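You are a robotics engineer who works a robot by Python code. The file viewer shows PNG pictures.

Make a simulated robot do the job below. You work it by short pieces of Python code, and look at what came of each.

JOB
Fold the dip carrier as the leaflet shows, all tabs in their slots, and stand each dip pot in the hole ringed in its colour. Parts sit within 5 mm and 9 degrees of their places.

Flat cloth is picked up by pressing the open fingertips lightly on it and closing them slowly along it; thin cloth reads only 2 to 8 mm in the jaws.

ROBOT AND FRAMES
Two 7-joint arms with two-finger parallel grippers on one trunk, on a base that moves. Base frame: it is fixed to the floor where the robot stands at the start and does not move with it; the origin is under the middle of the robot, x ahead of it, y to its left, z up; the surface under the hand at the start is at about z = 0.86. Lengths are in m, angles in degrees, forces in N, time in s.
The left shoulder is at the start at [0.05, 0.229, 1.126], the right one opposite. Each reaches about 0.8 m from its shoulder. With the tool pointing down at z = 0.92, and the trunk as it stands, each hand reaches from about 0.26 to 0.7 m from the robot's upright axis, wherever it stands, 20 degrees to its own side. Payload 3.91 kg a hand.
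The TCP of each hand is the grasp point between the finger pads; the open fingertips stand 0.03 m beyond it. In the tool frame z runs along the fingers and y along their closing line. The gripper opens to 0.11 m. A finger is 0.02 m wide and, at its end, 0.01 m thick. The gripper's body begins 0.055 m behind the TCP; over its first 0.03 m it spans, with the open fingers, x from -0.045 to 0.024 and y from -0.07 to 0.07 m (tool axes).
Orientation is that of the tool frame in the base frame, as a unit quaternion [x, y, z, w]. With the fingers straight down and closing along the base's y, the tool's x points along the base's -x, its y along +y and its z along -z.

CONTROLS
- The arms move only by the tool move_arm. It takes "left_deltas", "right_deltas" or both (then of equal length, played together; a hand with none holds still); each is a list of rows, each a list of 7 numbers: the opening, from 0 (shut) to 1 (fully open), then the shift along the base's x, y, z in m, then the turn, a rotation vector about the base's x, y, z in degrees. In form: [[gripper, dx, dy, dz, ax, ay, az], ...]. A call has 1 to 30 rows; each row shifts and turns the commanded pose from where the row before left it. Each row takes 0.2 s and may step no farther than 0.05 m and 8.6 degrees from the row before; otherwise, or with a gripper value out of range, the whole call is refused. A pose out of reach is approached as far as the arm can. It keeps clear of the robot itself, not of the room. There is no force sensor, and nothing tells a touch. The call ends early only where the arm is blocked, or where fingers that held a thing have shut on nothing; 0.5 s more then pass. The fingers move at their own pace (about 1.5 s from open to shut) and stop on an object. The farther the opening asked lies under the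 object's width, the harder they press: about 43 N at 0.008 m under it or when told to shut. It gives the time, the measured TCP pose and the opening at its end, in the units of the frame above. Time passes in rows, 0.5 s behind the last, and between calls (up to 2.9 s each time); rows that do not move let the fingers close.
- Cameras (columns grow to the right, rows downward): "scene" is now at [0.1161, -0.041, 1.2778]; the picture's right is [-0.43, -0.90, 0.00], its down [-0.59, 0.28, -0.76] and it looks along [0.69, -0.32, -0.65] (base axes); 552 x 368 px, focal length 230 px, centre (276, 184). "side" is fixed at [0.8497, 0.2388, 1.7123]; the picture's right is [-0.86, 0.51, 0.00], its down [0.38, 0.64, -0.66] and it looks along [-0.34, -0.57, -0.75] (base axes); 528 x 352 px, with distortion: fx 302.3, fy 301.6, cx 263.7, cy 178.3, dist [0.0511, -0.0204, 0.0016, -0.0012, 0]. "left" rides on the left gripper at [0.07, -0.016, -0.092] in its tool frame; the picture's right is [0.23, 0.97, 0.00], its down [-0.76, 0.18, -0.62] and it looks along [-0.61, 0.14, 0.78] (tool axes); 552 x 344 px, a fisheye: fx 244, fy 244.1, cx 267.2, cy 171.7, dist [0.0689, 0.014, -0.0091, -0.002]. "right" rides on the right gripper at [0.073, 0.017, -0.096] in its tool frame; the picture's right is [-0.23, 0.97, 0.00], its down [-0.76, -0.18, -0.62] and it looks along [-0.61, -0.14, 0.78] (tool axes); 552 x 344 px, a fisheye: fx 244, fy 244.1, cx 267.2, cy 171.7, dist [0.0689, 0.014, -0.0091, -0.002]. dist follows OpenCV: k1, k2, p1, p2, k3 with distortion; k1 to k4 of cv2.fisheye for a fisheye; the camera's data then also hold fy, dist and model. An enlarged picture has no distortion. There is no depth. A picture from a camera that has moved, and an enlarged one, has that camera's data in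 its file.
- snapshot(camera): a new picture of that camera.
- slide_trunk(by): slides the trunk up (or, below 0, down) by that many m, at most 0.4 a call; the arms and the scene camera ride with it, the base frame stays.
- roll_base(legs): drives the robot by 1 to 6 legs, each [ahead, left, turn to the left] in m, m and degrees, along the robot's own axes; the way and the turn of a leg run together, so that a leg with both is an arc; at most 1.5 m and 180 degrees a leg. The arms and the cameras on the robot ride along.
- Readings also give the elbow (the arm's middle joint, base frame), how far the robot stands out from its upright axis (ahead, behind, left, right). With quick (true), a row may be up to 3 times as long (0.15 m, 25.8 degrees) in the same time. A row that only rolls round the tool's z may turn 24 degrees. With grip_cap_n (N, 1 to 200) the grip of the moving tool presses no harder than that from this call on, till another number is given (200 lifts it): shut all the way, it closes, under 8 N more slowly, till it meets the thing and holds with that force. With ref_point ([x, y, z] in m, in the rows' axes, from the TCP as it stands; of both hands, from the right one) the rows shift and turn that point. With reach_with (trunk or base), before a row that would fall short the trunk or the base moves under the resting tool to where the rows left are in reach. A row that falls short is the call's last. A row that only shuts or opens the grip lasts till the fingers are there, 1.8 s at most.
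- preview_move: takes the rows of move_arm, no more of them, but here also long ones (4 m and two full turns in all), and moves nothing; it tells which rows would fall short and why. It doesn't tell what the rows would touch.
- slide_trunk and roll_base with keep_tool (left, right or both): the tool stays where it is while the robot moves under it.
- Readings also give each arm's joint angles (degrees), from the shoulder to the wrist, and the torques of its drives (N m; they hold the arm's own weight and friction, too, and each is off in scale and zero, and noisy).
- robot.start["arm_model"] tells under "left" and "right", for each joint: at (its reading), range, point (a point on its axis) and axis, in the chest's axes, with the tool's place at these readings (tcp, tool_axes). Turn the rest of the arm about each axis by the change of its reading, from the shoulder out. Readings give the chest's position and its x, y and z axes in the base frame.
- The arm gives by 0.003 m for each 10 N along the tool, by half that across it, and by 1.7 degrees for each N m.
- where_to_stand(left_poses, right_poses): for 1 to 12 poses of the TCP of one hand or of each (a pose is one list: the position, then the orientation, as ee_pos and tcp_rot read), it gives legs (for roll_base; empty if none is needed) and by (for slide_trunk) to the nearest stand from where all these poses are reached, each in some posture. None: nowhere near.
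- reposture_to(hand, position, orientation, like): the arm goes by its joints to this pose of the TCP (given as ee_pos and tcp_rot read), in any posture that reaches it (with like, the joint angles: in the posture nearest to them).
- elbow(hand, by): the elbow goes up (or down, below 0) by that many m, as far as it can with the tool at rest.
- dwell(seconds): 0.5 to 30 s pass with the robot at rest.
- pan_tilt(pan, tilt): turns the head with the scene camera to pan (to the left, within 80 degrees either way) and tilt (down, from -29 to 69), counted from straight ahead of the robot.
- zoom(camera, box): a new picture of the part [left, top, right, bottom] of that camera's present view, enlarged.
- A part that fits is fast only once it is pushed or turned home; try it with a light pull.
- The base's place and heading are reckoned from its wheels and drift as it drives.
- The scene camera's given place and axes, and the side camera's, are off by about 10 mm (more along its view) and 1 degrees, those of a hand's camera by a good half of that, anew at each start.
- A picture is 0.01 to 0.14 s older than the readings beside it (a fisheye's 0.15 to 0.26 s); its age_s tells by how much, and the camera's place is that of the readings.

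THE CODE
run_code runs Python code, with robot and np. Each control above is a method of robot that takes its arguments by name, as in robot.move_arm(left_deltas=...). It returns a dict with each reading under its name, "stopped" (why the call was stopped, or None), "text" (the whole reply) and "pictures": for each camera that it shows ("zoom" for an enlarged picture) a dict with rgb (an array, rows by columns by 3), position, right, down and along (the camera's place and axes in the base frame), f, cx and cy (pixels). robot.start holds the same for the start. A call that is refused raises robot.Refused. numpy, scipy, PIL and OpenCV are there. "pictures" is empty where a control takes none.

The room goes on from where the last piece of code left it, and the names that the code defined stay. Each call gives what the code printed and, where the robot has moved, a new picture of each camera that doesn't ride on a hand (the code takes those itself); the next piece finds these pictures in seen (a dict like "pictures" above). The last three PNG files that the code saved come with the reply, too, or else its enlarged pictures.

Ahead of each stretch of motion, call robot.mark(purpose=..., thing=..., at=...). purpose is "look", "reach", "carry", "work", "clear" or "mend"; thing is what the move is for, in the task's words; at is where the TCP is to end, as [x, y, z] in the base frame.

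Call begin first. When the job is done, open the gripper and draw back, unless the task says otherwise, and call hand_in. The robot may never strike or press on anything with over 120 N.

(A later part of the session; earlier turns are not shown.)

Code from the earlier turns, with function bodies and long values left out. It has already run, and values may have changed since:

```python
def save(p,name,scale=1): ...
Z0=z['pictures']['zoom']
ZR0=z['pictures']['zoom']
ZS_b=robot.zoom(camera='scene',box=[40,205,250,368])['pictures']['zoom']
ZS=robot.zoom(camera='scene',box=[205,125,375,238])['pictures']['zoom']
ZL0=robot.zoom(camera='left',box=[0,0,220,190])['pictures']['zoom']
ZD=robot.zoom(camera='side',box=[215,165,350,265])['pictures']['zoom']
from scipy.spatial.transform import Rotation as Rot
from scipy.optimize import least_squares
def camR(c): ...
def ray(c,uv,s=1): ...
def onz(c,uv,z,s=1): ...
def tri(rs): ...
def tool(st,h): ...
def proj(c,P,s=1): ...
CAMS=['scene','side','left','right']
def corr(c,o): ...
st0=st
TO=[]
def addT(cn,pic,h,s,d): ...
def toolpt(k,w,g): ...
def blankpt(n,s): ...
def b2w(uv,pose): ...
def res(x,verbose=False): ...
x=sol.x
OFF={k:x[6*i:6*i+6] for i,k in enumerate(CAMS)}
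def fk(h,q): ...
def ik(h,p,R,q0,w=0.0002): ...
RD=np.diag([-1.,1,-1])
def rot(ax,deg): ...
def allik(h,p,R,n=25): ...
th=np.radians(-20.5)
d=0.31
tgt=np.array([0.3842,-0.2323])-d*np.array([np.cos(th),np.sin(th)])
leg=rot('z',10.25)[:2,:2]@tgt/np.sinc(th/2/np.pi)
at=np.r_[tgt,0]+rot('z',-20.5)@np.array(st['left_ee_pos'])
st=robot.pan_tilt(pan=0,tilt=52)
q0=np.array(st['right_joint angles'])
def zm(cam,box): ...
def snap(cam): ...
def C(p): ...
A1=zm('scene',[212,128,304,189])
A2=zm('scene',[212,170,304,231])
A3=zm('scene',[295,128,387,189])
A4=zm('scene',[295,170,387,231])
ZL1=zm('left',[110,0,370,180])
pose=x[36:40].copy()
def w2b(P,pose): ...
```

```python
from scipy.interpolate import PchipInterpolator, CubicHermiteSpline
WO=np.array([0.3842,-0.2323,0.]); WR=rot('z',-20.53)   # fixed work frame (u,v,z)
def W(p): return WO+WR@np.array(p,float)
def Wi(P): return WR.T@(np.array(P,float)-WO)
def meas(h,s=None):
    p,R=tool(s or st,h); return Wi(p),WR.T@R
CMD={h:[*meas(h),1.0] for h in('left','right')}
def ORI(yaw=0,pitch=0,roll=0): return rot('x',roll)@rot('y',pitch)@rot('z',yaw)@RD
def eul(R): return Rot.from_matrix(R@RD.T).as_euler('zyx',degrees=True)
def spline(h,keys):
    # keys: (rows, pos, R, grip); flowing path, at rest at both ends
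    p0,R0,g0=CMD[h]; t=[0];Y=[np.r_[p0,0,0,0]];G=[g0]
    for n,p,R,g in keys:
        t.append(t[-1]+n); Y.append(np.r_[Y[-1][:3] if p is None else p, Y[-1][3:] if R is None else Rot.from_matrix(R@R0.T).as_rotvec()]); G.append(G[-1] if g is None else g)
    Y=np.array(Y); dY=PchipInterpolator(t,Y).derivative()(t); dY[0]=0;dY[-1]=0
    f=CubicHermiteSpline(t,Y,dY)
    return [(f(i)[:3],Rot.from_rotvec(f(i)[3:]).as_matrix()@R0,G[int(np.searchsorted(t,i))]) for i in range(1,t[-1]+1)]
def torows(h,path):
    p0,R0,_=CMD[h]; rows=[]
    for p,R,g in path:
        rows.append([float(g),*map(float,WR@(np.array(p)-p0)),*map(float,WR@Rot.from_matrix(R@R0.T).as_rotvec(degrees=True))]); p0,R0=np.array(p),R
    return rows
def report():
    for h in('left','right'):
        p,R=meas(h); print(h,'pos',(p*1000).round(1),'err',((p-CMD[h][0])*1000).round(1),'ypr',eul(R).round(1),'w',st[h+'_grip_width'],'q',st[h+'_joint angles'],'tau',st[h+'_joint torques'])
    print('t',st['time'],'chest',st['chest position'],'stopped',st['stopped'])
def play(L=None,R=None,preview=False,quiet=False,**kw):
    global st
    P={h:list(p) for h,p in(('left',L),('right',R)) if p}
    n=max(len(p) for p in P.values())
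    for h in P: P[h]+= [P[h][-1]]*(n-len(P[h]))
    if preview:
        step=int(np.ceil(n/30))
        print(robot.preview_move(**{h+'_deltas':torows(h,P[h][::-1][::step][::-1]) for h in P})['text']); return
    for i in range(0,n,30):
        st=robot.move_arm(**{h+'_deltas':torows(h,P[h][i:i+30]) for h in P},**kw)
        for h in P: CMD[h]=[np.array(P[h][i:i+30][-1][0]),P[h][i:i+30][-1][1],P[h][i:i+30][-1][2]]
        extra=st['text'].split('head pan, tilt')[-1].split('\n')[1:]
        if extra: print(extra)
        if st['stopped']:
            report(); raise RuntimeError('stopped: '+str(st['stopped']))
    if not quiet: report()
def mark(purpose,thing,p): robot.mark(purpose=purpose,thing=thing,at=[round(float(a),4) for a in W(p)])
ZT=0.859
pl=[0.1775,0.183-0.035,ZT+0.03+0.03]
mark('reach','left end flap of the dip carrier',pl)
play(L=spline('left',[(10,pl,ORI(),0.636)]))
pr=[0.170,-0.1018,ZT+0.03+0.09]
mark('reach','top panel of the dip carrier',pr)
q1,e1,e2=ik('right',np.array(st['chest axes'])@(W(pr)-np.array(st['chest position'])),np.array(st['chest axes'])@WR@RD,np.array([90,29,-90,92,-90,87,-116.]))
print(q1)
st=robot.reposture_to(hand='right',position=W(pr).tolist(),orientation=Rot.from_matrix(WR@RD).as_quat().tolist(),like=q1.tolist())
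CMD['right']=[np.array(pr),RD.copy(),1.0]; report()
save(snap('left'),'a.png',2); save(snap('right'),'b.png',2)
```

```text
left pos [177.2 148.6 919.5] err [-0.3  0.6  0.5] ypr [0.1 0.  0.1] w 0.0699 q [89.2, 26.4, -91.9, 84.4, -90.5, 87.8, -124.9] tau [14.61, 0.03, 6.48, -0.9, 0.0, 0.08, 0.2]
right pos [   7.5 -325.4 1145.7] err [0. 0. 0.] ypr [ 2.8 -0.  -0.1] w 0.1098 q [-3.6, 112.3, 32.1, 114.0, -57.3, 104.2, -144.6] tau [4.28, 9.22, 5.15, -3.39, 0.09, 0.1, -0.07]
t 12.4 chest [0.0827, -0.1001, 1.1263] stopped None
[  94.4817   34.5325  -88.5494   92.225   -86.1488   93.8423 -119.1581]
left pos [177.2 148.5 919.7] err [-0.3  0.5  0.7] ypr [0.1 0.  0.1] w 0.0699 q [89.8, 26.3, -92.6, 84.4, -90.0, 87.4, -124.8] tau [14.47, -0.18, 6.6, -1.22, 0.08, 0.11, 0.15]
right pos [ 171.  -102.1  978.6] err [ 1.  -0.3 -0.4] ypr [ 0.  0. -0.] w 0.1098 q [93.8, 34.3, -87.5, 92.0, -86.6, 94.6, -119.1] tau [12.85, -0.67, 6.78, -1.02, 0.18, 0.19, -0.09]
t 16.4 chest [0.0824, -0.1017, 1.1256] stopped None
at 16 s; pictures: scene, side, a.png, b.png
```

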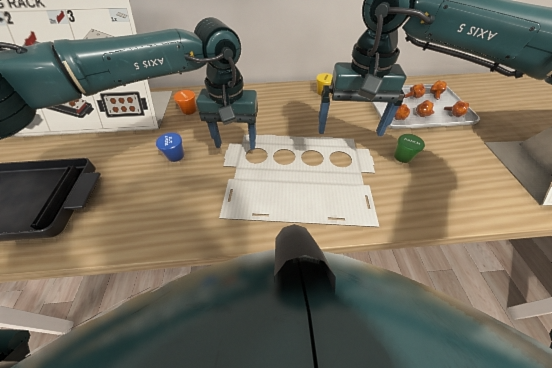

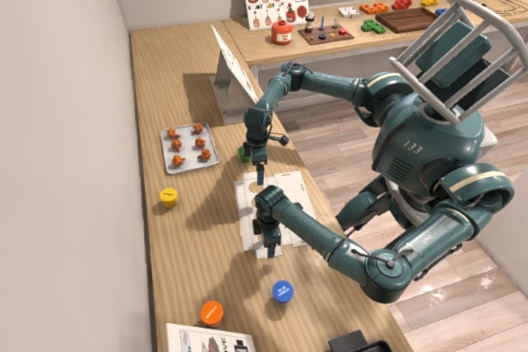

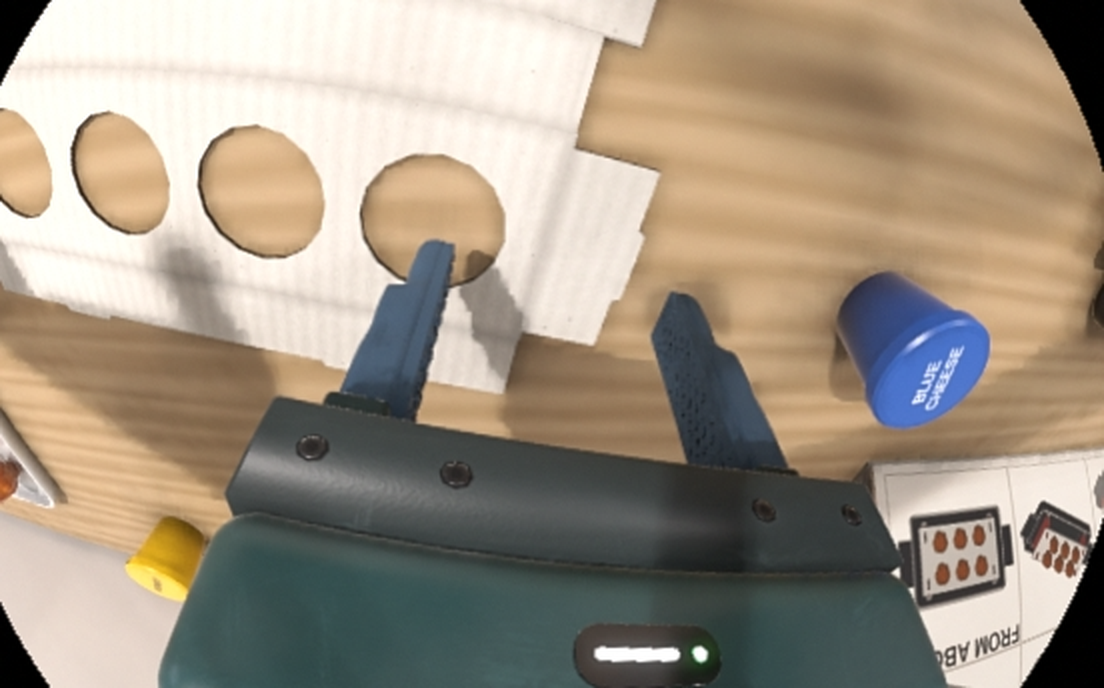

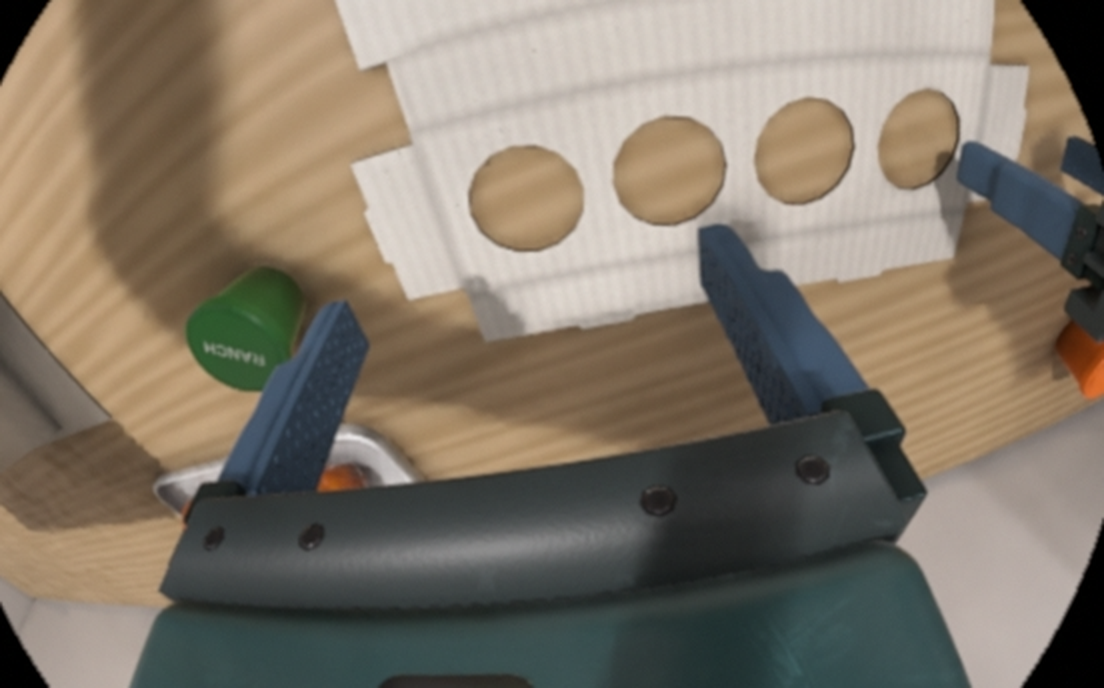

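```python
from scipy.ndimage import map_coordinates, gaussian_filter
for p_,c_ in((ZS,'scene'),(ZD,'side'),(ZL0,'left'),(ZR0,'right'),(Z0,'scene'),(ZS_b,'scene')): p_['cam']=c_
ZL2=zm('left',[160,10,380,210]); ZL3=zm('left',[10,20,190,190]); ZR2=zm('right',[160,0,380,185]); ZR3=zm('right',[360,10,520,160])
st1=st
SHN=['u0','ub','ut','uf','ue','utab','hb','hw','hf','htab','f1','f2','r','c1','c2']
SH0=np.array([-0.7,99.6,133.1,221.3,253.8,256.6,156,143.8,176.1,179.1,138.2,216.4,27.2,33.9,101.8])/1000
def segs(s):
    u0,ub,ut,uf,ue,utab,hb,hw,hf,htab,f1,f2,r,c1,c2=s; uc=(f1+f2)/2
    L=[]
    for sg in(1,-1):
        l=[((u0,0),(u0,hb),(-1,0)),((u0,hb),(ub,hb),(0,1)),((ub,hw+.002),(ub,hb),(1,0)),((ub,hw),(f1-.006,hw),(0,1)),((f1,hw),(f1,hf),(-1,0)),((f2,hw),(f2,hf),(1,0)),
           ((f1,hf),(uc-.017,hf),(0,1)),((uc+.017,hf),(f2,hf),(0,1)),((uc-.014,htab),(uc+.014,htab),(0,1)),((f2+.006,hw),(ue,hw),(0,1)),((ue,0),(ue,.057),(1,0)),((ue,.092),(ue,hw),(1,0)),((utab,.061),(utab,.089),(1,0))]
        for c in(c1,c2):
            for k in range(16):
                a,b=k*np.pi/8,(k+1)*np.pi/8
                l.append(((uc+r*np.cos(a),c+r*np.sin(a)),(uc+r*np.cos(b),c+r*np.sin(b)),(-np.cos((a+b)/2),-np.sin((a+b)/2))))
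        L+=[np.array(e)*[1,sg] for e in l]
    return np.array(L)
SG=segs(SH0); IDX=[];TT=[]
for i,e in enumerate(SG):
    n=max(1,int(np.linalg.norm(e[1]-e[0])/0.008))
    for k in range(n): IDX.append(i);TT.append((k+.5)/n)
IDX=np.array(IDX);TT=np.array(TT)[:,None]
def samp(s,pose):
    e=segs(s)[IDX]; P=e[:,0]*(1-TT)+e[:,1]*TT
    R=rot('z',np.degrees(pose[2])); o=np.array([pose[0],pose[1],pose[3]])
    z=np.zeros((len(P),1)); return np.c_[P,z]@R.T+o, np.c_[e[:,2],z]@R.T
PO=0.5  # array index = model pixel - PO
def edges(pic,s,pose,rad=5):
    c=C(pic); P,N=samp(s,pose); uv=proj(c,P); T=np.cross(N,[0,0,1])
    t=proj(c,P+T*1e-3)-uv; n=np.c_[-t[:,1],t[:,0]]; n/=np.linalg.norm(n,axis=1)[:,None]
    n*=np.sign(((proj(c,P+N*1e-3)-uv)*n).sum(1))[:,None]
    im=pic['rgb'].astype(float); H,Wd=im.shape[:2]; ds=np.arange(-rad,rad+.01,0.25); out=[]
    dep=(P-c['position'])@c['along']
    for i in range(len(P)):
        if dep[i]<0.02 or not(rad<uv[i,0]<Wd-rad-1 and rad<uv[i,1]<H-rad-1): continue
        q=uv[i]+ds[:,None]*n[i]; tn=np.array([-n[i,1],n[i,0]])
        pr=np.mean([[map_coordinates(im[...,k],[(q+o*tn)[:,1]-PO,(q+o*tn)[:,0]-PO],order=1,mode='nearest') for k in range(3)] for o in(-1,0,1)],0)
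        a,b=pr[:,:4].mean(1),pr[:,-4:].mean(1)
        if not(0.8<a[2]/a[0]<1.02 and b[2]/b[0]<0.72 and a[2]>b[2]+35): continue
        mid=(a[2]+pr[2].min())/2; j=np.argmax(pr[2]<mid)
        if j==0: continue
        dd=ds[j-1]+0.25*(pr[2,j-1]-mid)/(pr[2,j-1]-pr[2,j]); out.append((i,*(uv[i]+dd*n[i]),*n[i]))
    return np.array(out)
PICS=[(p_,0) for p_ in(ZS,ZD,ZL0,ZR0,Z0,ZS_b)]+[(p_,1) for p_ in(A1,A2,A3,A4,ZL1,ZL2,ZL3,ZR2,ZR3)]
grp=[0,1,2,3,4,5,6,6,6,6,7,8,8,9,9]
def res2(x,verbose=False):
    off={k:x[6*i:6*i+6] for i,k in enumerate(CAMS)}; g=x[24:29]; s=x[29:44]; poses=[x[44:48],np.r_[x[48:51],x[47]]]; nz=x[51:].reshape(-1,6)
    out=[]
    for cn,pic,h,S_,k,uv in TO:
        p,R=tool(S_,h); e=proj(corr(pic,off[cn]),p+R@toolpt(k,S_[h+'_grip_width'],g),2)[0]-uv
        out+=list(e/(1.5 if cn==h else 4))
        if verbose and S_ is not st0: print(cn,h,k,e)
    for (pic,ip),E,gi in zip(PICS,ED,grp):
        P,_=samp(s,poses[ip]); e=((proj(corr(pic,off[pic['cam']]+nz[gi]),P[E[:,0].astype(int)])-E[:,1:3])*E[:,3:5]).sum(1); out+=list(e/0.7)
        if verbose: print(pic['cam'],len(e),e.mean().round(2),e.std().round(2),nz[gi]*1000)
    for k in CAMS: out+=list(off[k]/np.array([.007,.007,.015,.012,.012,.012]))
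    out+=list((s-SH0)/0.002)+[(s[0]-SH0[0])/1e-5]+list((nz/np.array([.0004]*3+[.0015]*3)).ravel())
    return np.array(out)
y=np.r_[x[:29],SH0,x[36:40],x[36:39],np.zeros(60)]
for it in range(2):
    ED=[edges(p_,y[29:44],[y[44:48],np.r_[y[48:51],y[47]]][ip],rad=[6,4][it]) for p_,ip in PICS]
    sol=least_squares(res2,y,x_scale=0.01,loss='soft_l1'); y=sol.x
    OFF={k:y[6*i:6*i+6] for i,k in enumerate(CAMS)}
res2(y,True)
sd=np.sqrt(np.diag(np.linalg.inv(sol.jac.T@sol.jac)))
print(y[:24].reshape(4,6)); print(y[24:29]); print(dict(zip(SHN,(y[29:44]*1000).round(1))))
print(y[44:51],sd[44:51]); print(Wi([y[48],y[49],y[47]]),np.degrees(y[50]))
save(ZL2,'a.png',2); save(ZR2,'b.png',2)
p,R=tool(st,'left'); print(proj(C(ZL2),[p+R@np.array([x_,y_,0.03]) for y_ in (-0.035,0.035) for x_ in (0.0093,-0.0093)],2))
```

```text
scene 204 -0.05 0.12 [-0.0782  0.0162  0.0827 -0.4865 -0.2653 -0.2439]
side 190 -0.01 0.08 [-0.0816  0.0484  0.0225 -0.6741 -1.2905 -0.0851]
left 177 -0.01 0.1 [-0.2075 -0.1407  0.3927  0.1865  1.2748  0.4157]
right 175 -0.02 0.09 [-0.0191  0.0096 -0.0839  0.1818  1.1617  0.898 ]
scene 204 -0.05 0.12 [-0.0933  0.0648  0.0333 -0.5544 -0.3146 -0.0765]
scene 204 -0.03 0.11 [ 0.2126  0.0225 -0.2018 -0.4126  0.4257 -0.5172]
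scene 77 0.0 0.15 [ 0.1936  0.0836  0.4817 -0.1513  0.7733  0.739 ]
scene 36 0.01 0.1 [ 0.1936  0.0836  0.4817 -0.1513  0.7733  0.739 ]
scene 73 -0.03 0.14 [ 0.1936  0.0836  0.4817 -0.1513  0.7733  0.739 ]
scene 42 -0.01 0.09 [ 0.1936  0.0836  0.4817 -0.1513  0.7733  0.739 ]
left 196 0.04 0.07 [-0.1313 -0.0334 -0.6929  0.415  -1.8067 -0.7805]
left 49 0.09 0.16 [ 0.4417  0.5047 -0.9362 -1.3791  0.3997  0.1958]
left 98 0.01 0.11 [ 0.4417  0.5047 -0.9362 -1.3791  0.3997  0.1958]
right 78 0.04 0.14 [ 0.0898  0.0193  0.142  -0.2688 -1.6115 -0.7278]
right 97 -0.02 0.15 [ 0.0898  0.0193  0.142  -0.2688 -1.6115 -0.7278]
[[-0.0072  0.004  -0.0047  0.0019 -0.0064 -0.0063]
 [-0.0023 -0.0002  0.0052  0.0012 -0.0013 -0.0104]
 [-0.0094 -0.0006 -0.016   0.0164  0.0035 -0.0044]
 [ 0.0027 -0.0032 -0.0036 -0.0017  0.0078 -0.0014]]
[ 0.0224  0.0251  0.0458 -0.0625  0.0093]
{'u0': np.float64(-0.7), 'ub': np.float64(100.5), 'ut': np.float64(133.1), 'uf': np.float64(221.3), 'ue': np.float64(254.4), 'utab': np.float64(257.6), 'hb': np.float64(156.6), 'hw': np.float64(144.5), 'hf': np.float64(176.7), 'htab': np.float64(179.9), 'f1': np.float64(138.7), 'f2': np.float64(217.2), 'r': np.float64(27.5), 'c1': np.float64(34.1), 'c2': np.float64(102.3)}
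[ 0.3846 -0.2323 -0.3562  0.8592  0.3838 -0.2328 -0.3592] [0.0005 0.0004 0.0013 0.0006 0.0004 0.0003 0.0013]
[-0.0002 -0.0006  0.8592] -20.579384515103413
[[374.0401 669.7733]
 [357.2704 777.7962]
 [832.0935 767.8553]
 [785.8081 862.8987]]
at 16 s; pictures: a.png, b.png
```

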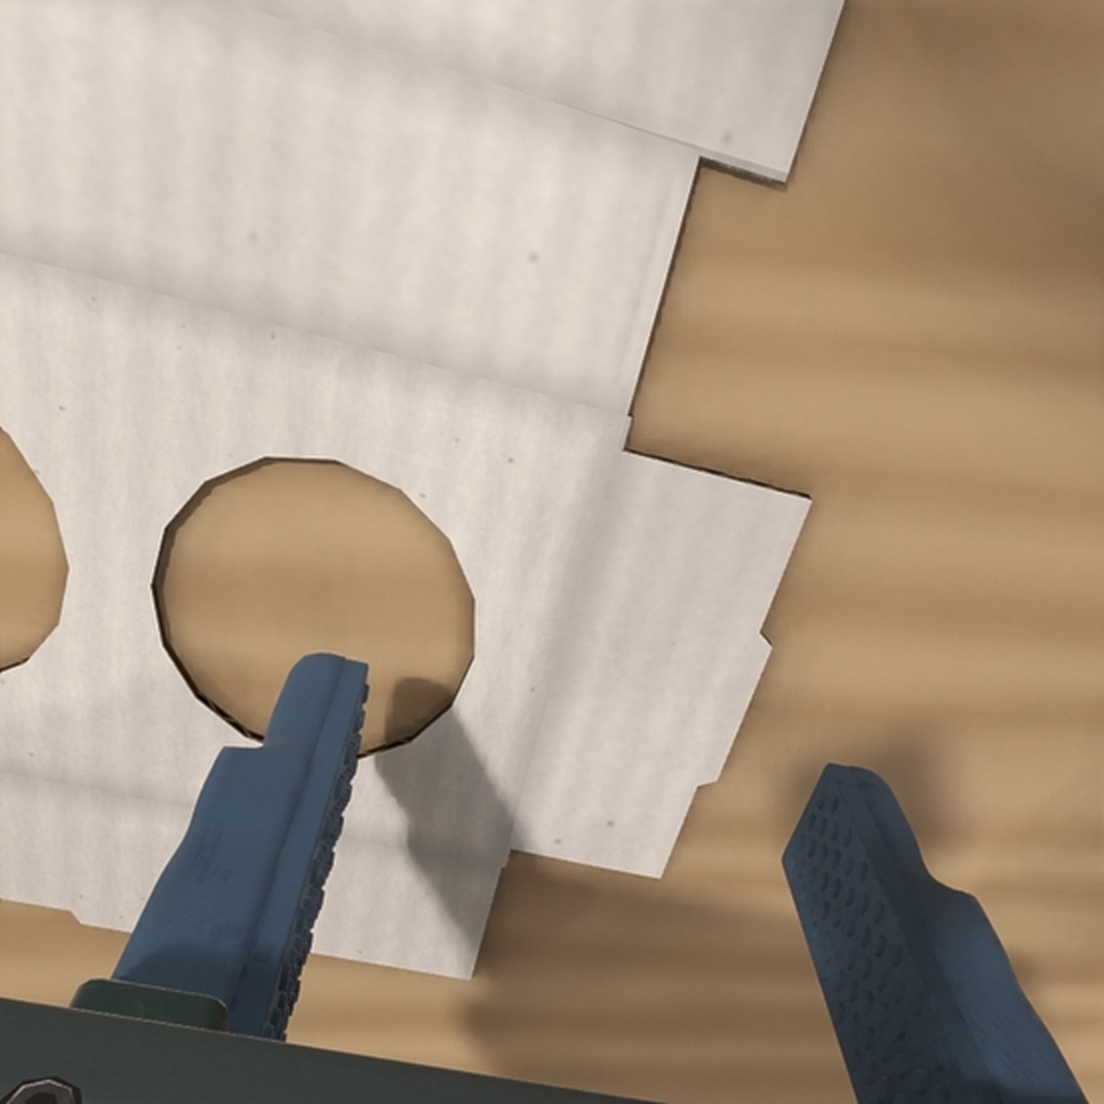

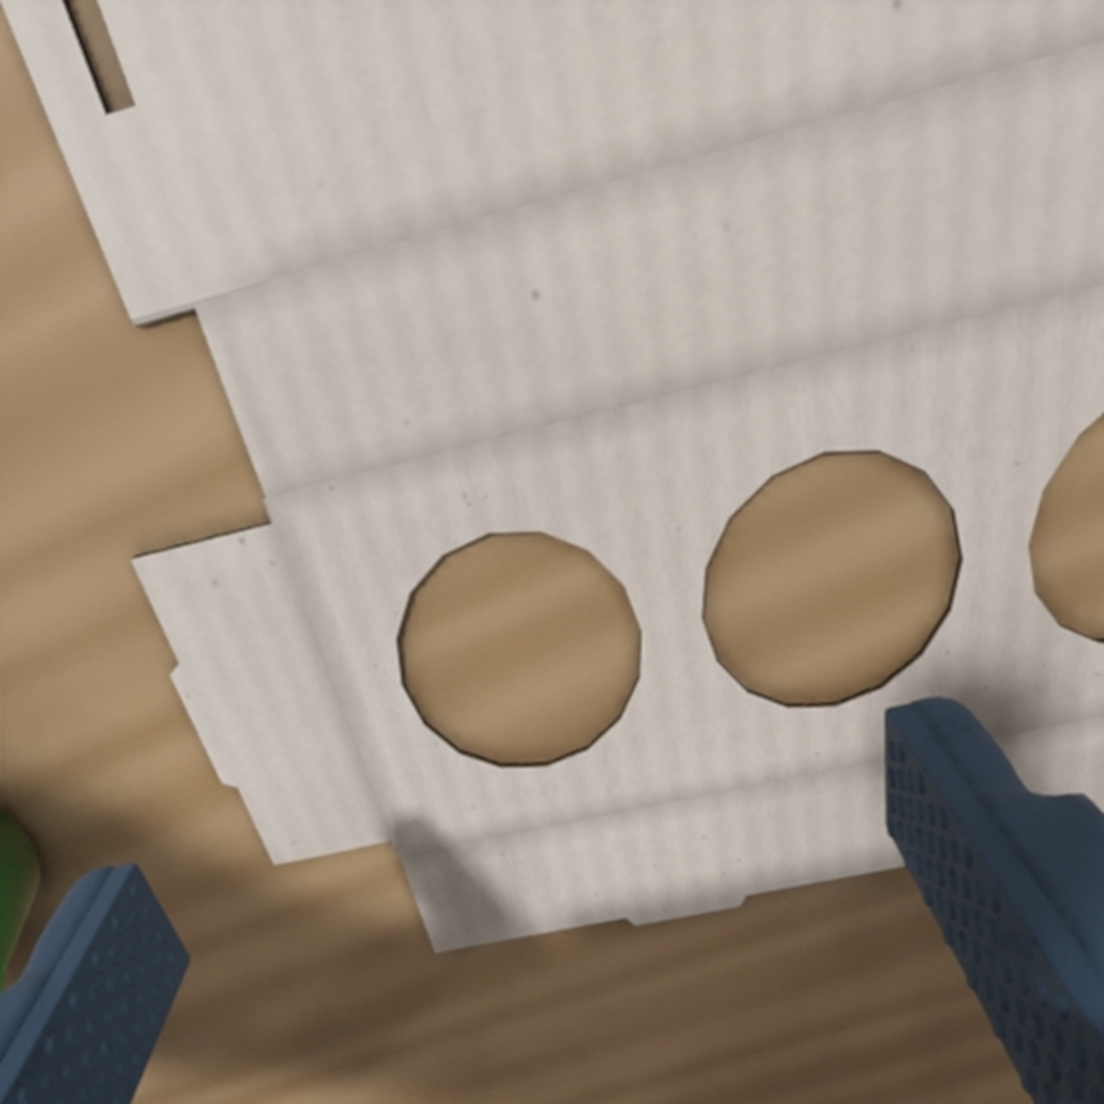

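```python
ZT=0.8562
pr=[0.176,-0.1015,ZT+0.003+0.03-0.006]
pl=[0.1775,0.183-0.035,ZT+0.03]
mark('reach','top panel and left end flap of the dip carrier',pl)
play(R=spline('right',[(6,np.add(pr,[0,0,0.016]),None,0.53),(4,pr,None,None)]),L=spline('left',[(6,np.add(pl,[0,0,0.008]),None,None),(4,pl,None,None)]))
save(zm('left',[200,70,380,200]),'a.png',2); save(zm('scene',[200,125,292,186]),'b.png',2)
```

```text
left pos [176.  148.5 889.2] err [-1.5  0.5  3. ] ypr [ 0.1 -0.3  0.2] w 0.0698 q [86.9, 26.0, -93.9, 83.7, -92.3, 84.3, -124.8] tau [12.74, -0.61, 5.38, -0.33, 0.41, 0.23, 0.16]
right pos [175.2 -99.4 893.3] err [-0.8  2.1 10.1] ypr [-0.1 -0.1  0.1] w 0.0585 q [85.4, 33.5, -91.4, 90.2, -94.0, 86.0, -120.0] tau [4.72, -1.45, 1.45, -0.94, -0.23, -0.92, -0.05]
t 18.5 chest [0.0812, -0.1006, 1.1262] stopped None
at 19 s; pictures: scene, side, a.png, b.png
```

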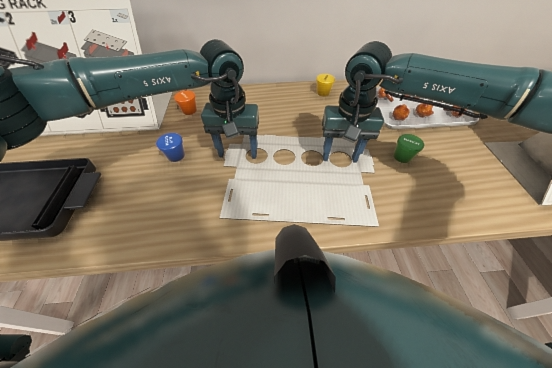

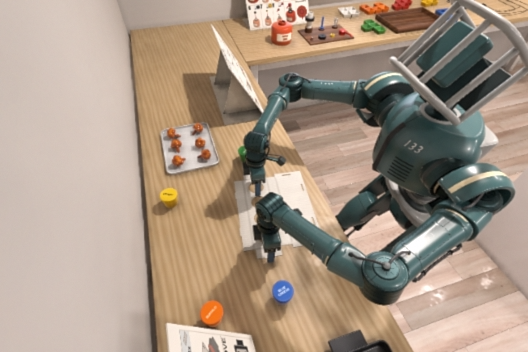

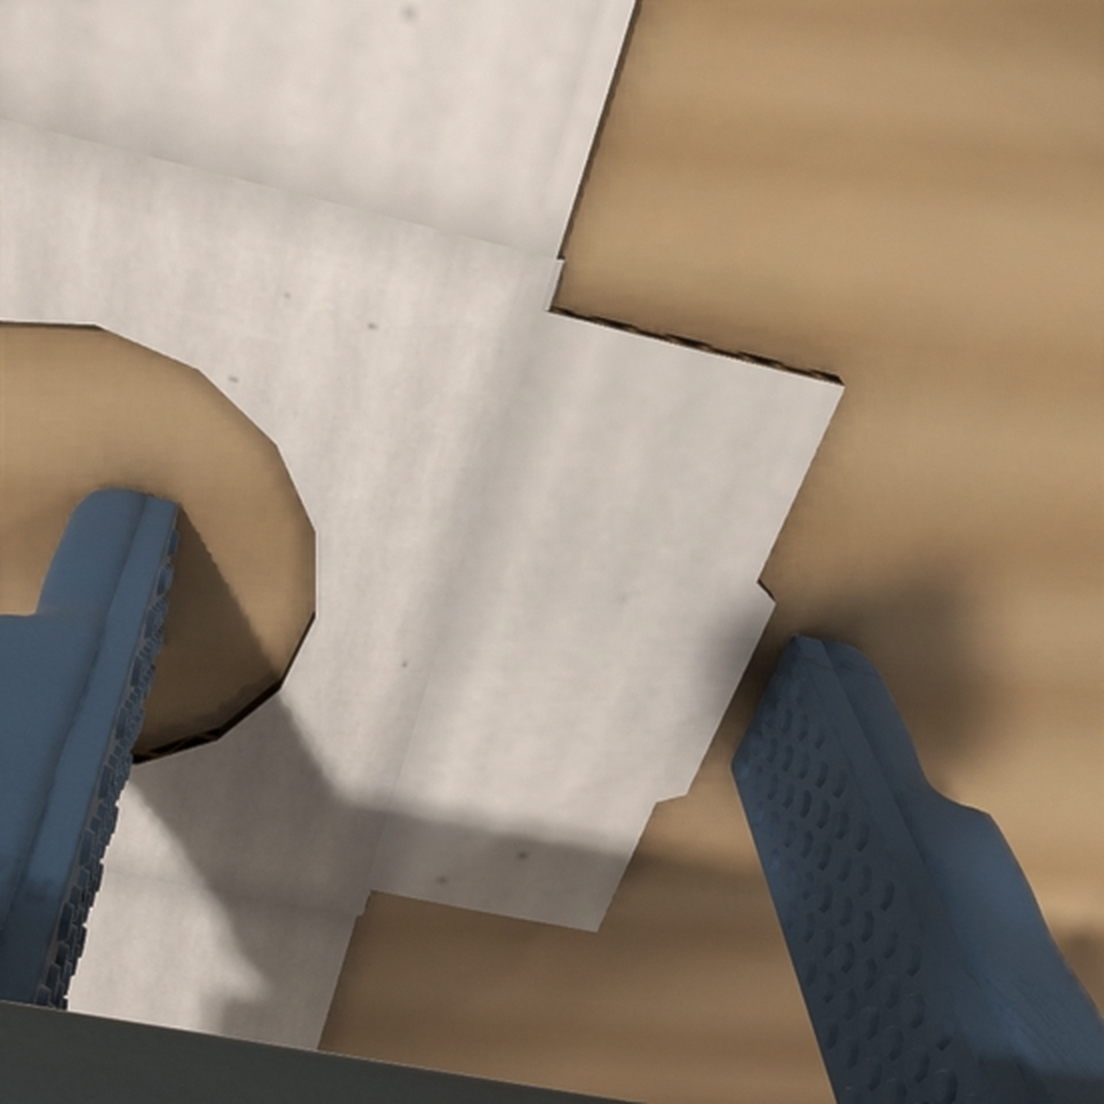

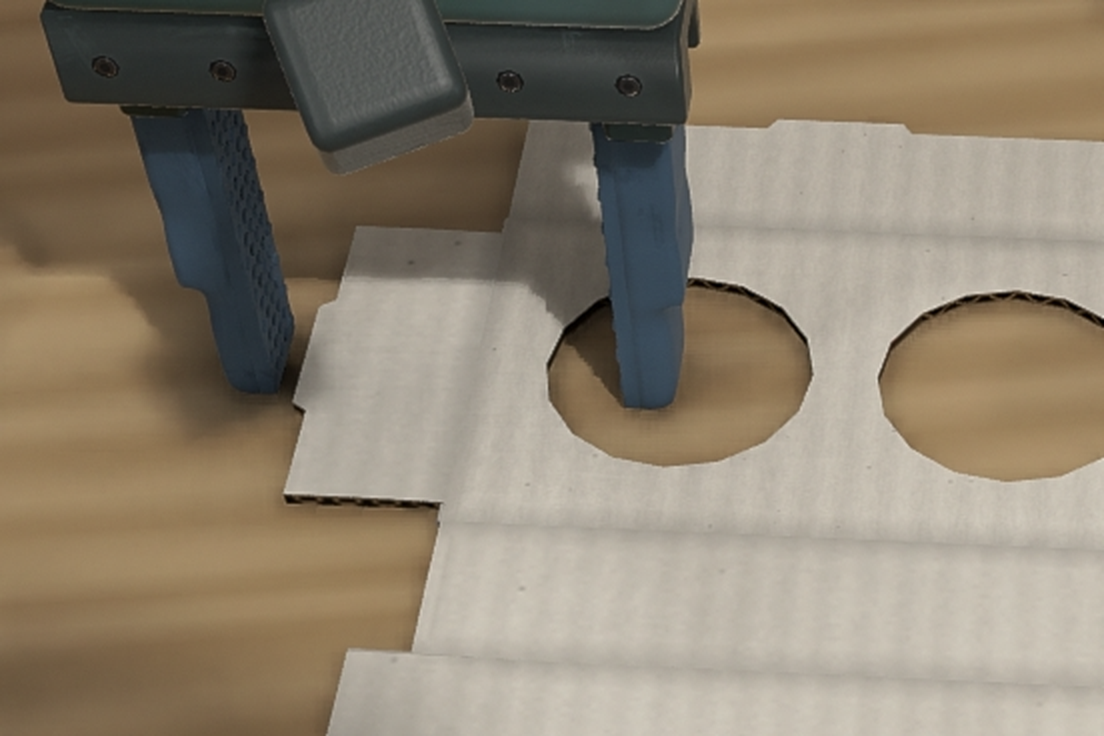

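```python
ZT=0.8597
def arcL(th,r): 
    t=np.radians(th); return np.array([0.1775,0.1437+r*np.cos(t)-0.035,ZT+0.0015+r*np.sin(t)+0.03])
path=[(np.array([0.1775,0.1455,ZT+0.03]),RD,0.636),(arcL(-2.6,0.0332),RD,0.636),(arcL(-2.6,0.0328),RD,0.636)]
for th_,r_ in [(1,.0327),(6,.0326),(13,.0325),(21,.0324),(30,.0323),(38,.0322),(45,.032)]: path.append((arcL(th_,r_),RD,0.636))
mark('work','left end flap of the dip carrier',path[-1][0])
play(L=path)
save(zm('left',[200,70,400,220]),'a.png',2); save(zm('scene',[200,125,292,186]),'b.png',2)
```

```text
left pos [176.6 130.9 914.3] err [-0.9 -0.4  0.5] ypr [ 0.2 -0.1  0.1] w 0.0699 q [89.0, 23.5, -92.6, 82.8, -90.6, 87.0, -123.5] tau [14.7, -0.95, 6.49, -1.24, 0.07, 0.08, 0.13]
right pos [175.3 -99.3 893.3] err [-0.7  2.2 10.1] ypr [-0.1 -0.1  0.1] w 0.0585 q [85.4, 33.5, -91.3, 90.3, -93.9, 86.1, -120.1] tau [5.43, -0.14, 1.37, -0.89, -0.34, -0.64, -0.04]
t 21.4 chest [0.0814, -0.1005, 1.1257] stopped None
at 21 s; pictures: scene, side, a.png, b.png
```

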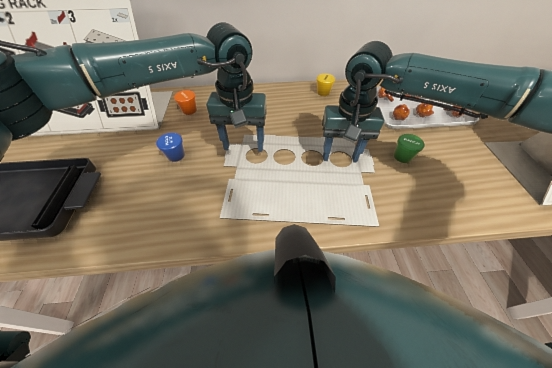

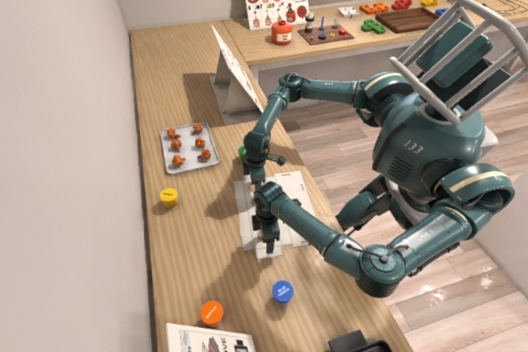

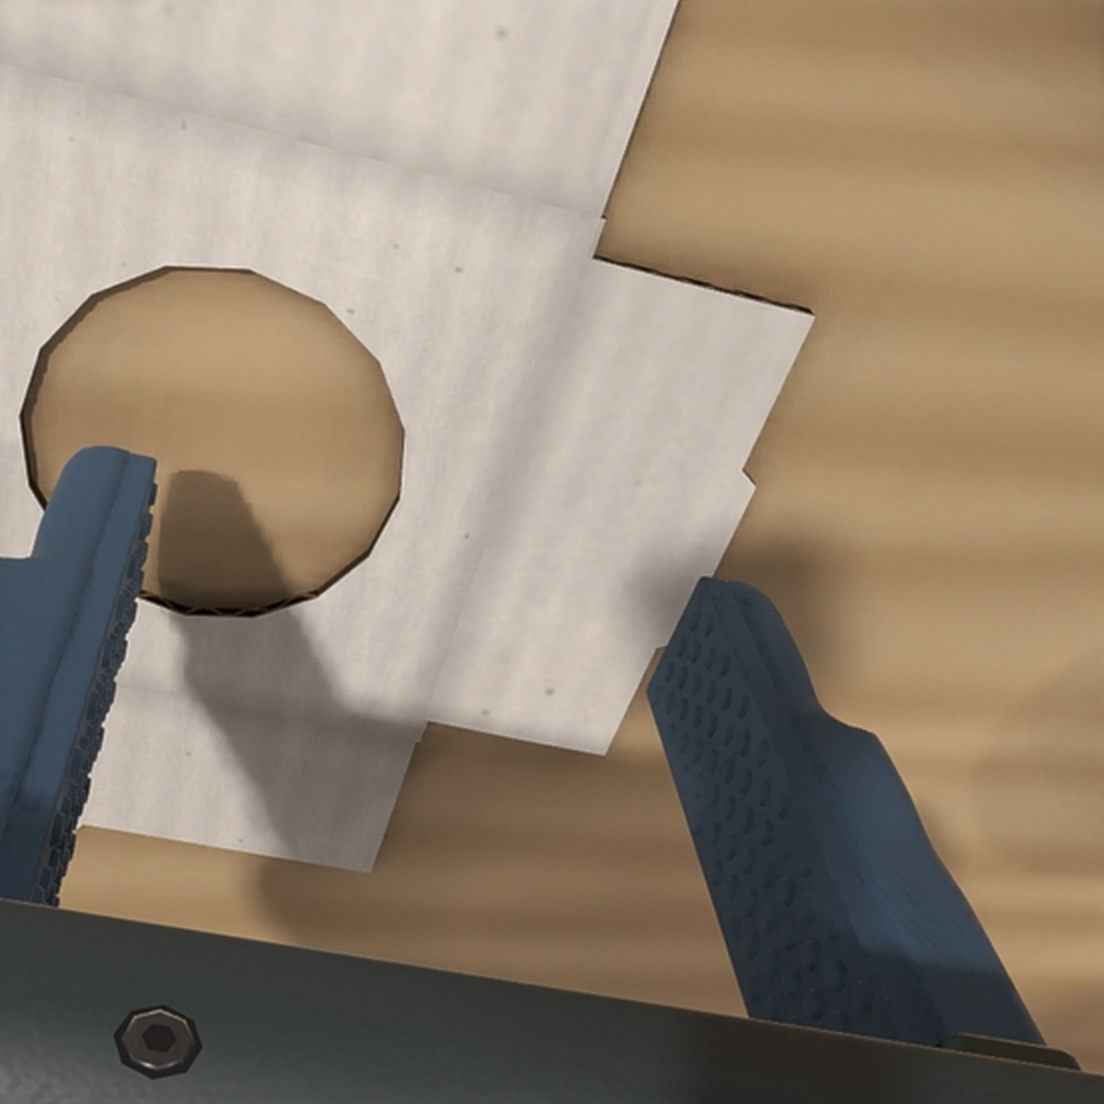

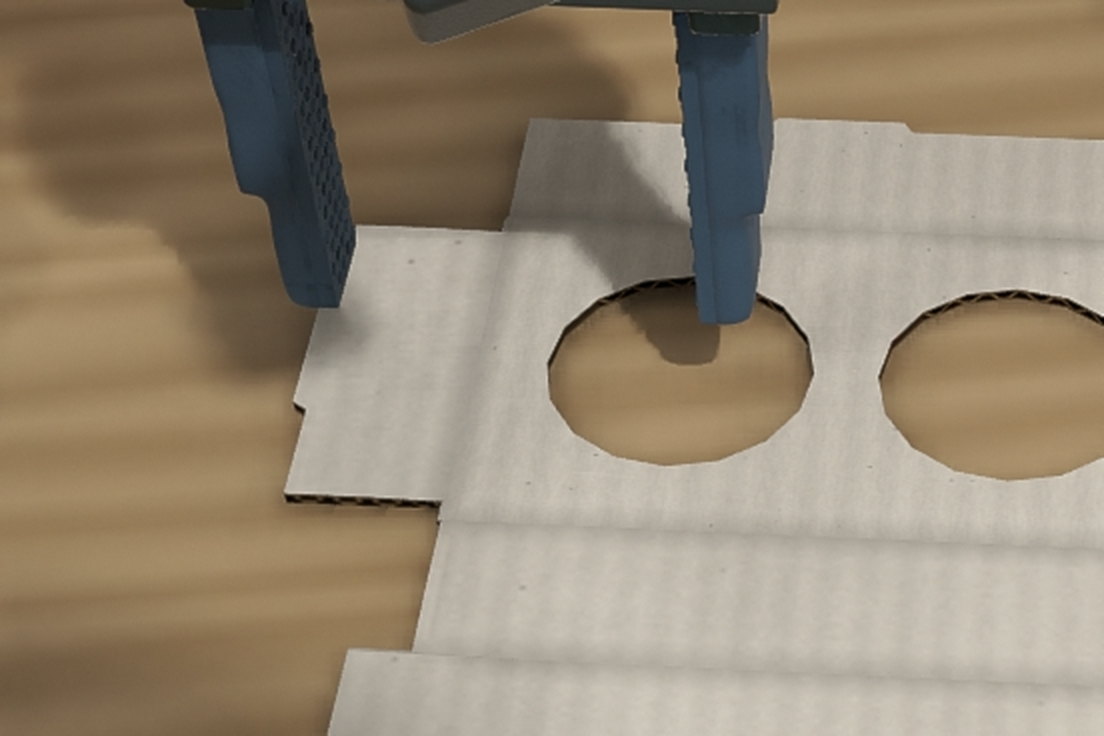

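```python
pl=np.array([0.178,0.152,ZT+0.03-0.001])
mark('mend','left end flap of the dip carrier',pl)
path=spline('left',[(3,pl+[0,-0.001,0.010],None,0.6),(3,pl,None,None)])
path.append((pl,RD,0.40))
play(L=path,grip_cap_n=15)
save(zm('left',[200,70,380,200]),'a.png',2); save(zm('scene',[200,125,292,186]),'b.png',2)
```

```text
left pos [178.2 152.3 890.1] err [0.2 0.3 1.4] ypr [ 0.4 -0.2  0.3] w 0.0521 q [86.8, 26.2, -93.7, 83.4, -92.5, 84.7, -125.3] tau [13.77, -2.69, 6.2, -0.3, 0.43, -0.43, 0.25]
right pos [175.3 -99.4 893.3] err [-0.7  2.1 10.1] ypr [-0.1 -0.1  0.1] w 0.0586 q [85.4, 33.6, -91.3, 90.2, -93.9, 86.1, -120.1] tau [5.39, -0.45, 1.44, -0.81, -0.23, -0.66, -0.02]
t 24.5 chest [0.0813, -0.1002, 1.1258] stopped None
at 25 s; pictures: scene, side, a.png, b.png
```

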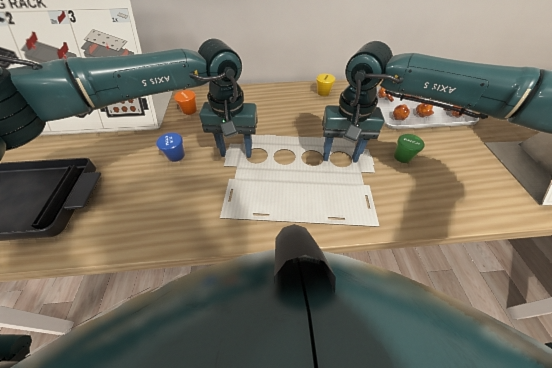

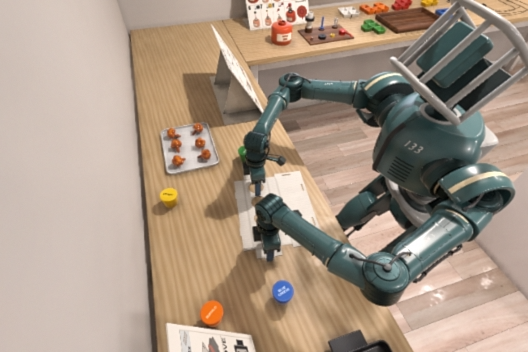

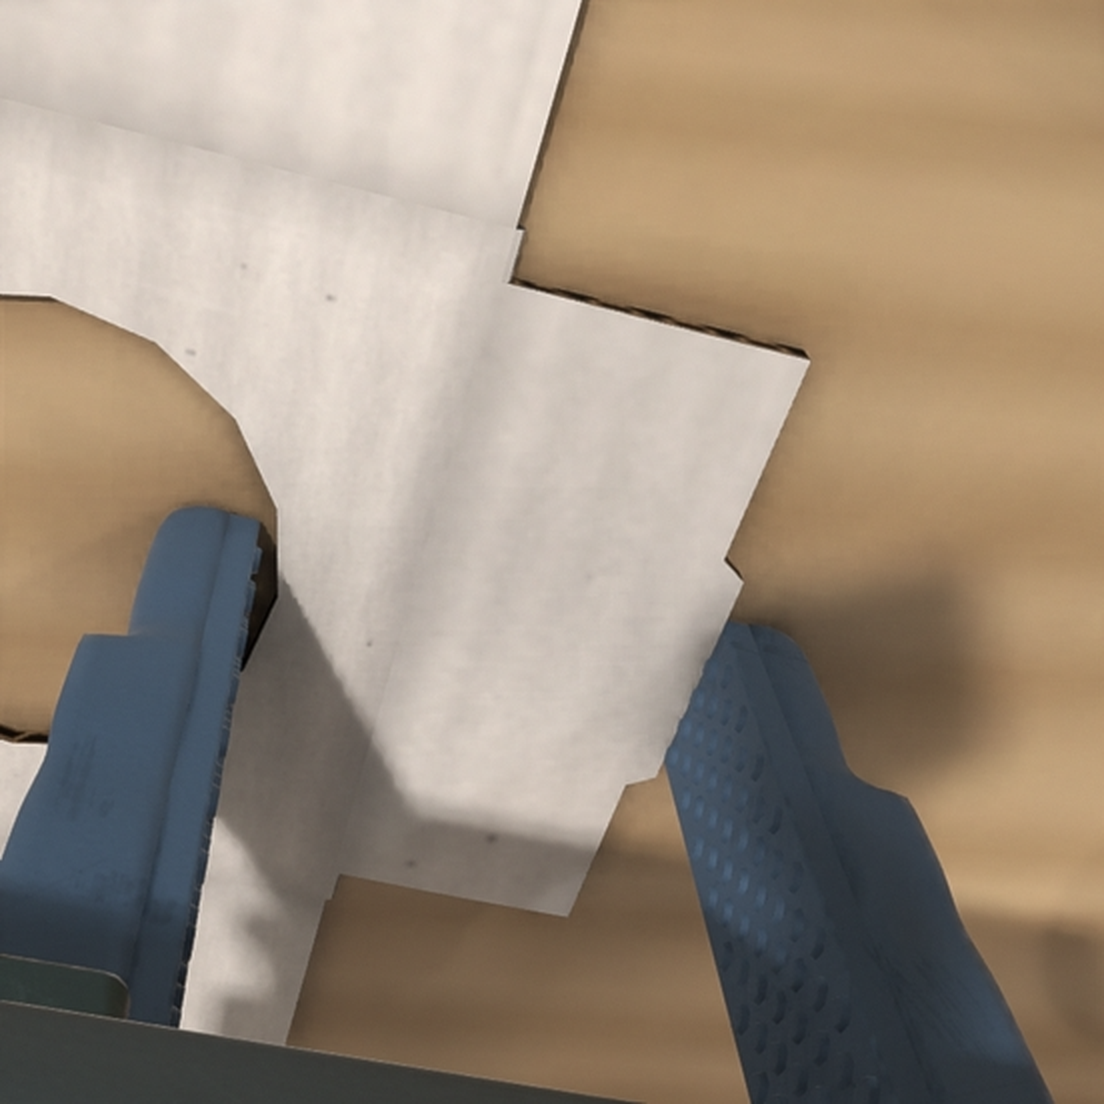

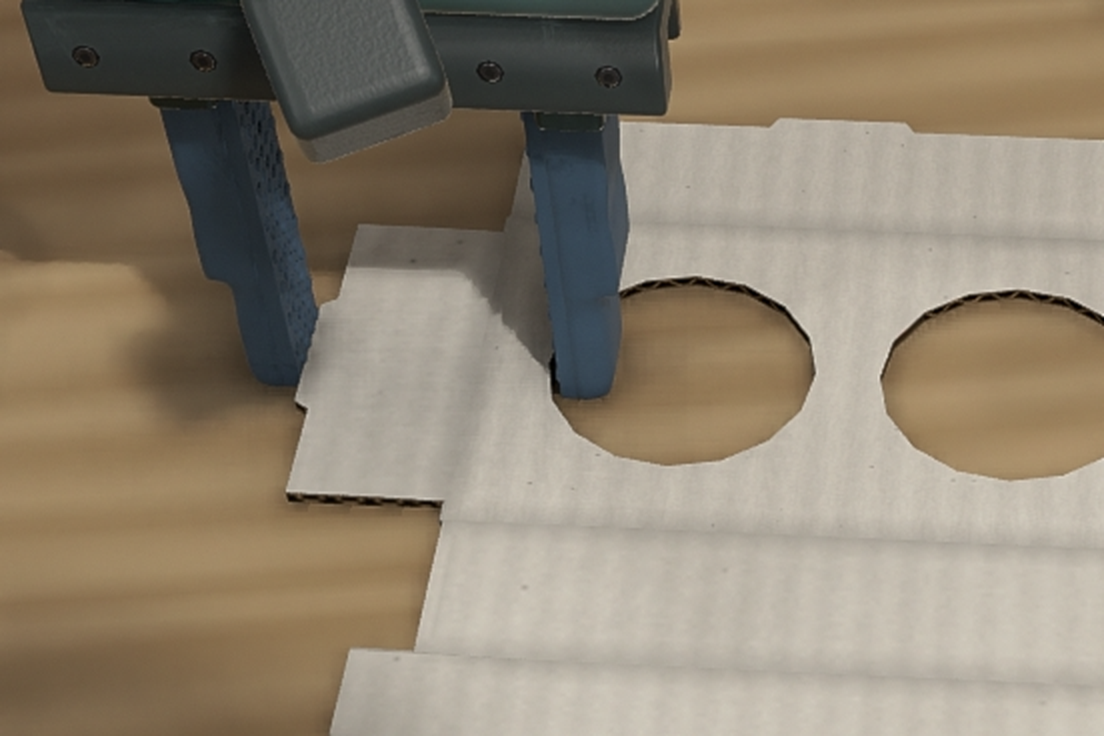

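```python
piv=np.array([0.178,0.1195,ZT-0.0007]); p0=CMD['left'][0].copy()
def tiltL(a,dv=0): return piv+rot('x',a)@(p0-piv)+[0,dv,0]
path=[(tiltL(a),ORI(roll=a),0.40) for a in (1,3,6,9,12)]
mark('work','left end flap of the dip carrier',path[-1][0])
play(L=path)
save(zm('left',[200,70,380,200]),'a.png',2); save(zm('scene',[200,125,292,186]),'b.png',2)
```

```text
left pos [177.9 145.2 896.6] err [-0.1  0.1  1.8] ypr [-0.2 -0.  12.3] w 0.0501 q [89.8, 19.0, -97.9, 79.9, -95.2, 92.6, -122.2] tau [13.7, -1.07, 5.7, -0.77, 0.31, -0.16, 0.52]
right pos [175.3 -99.5 893.3] err [-0.7  2.  10.1] ypr [-0.1 -0.1  0.1] w 0.0586 q [85.4, 33.6, -91.3, 90.2, -93.9, 86.1, -120.1] tau [5.34, -0.05, 1.57, -0.65, -0.16, -0.69, -0.04]
t 26.0 chest [0.0812, -0.1003, 1.1258] stopped None
at 26 s; pictures: scene, side, a.png, b.png
```

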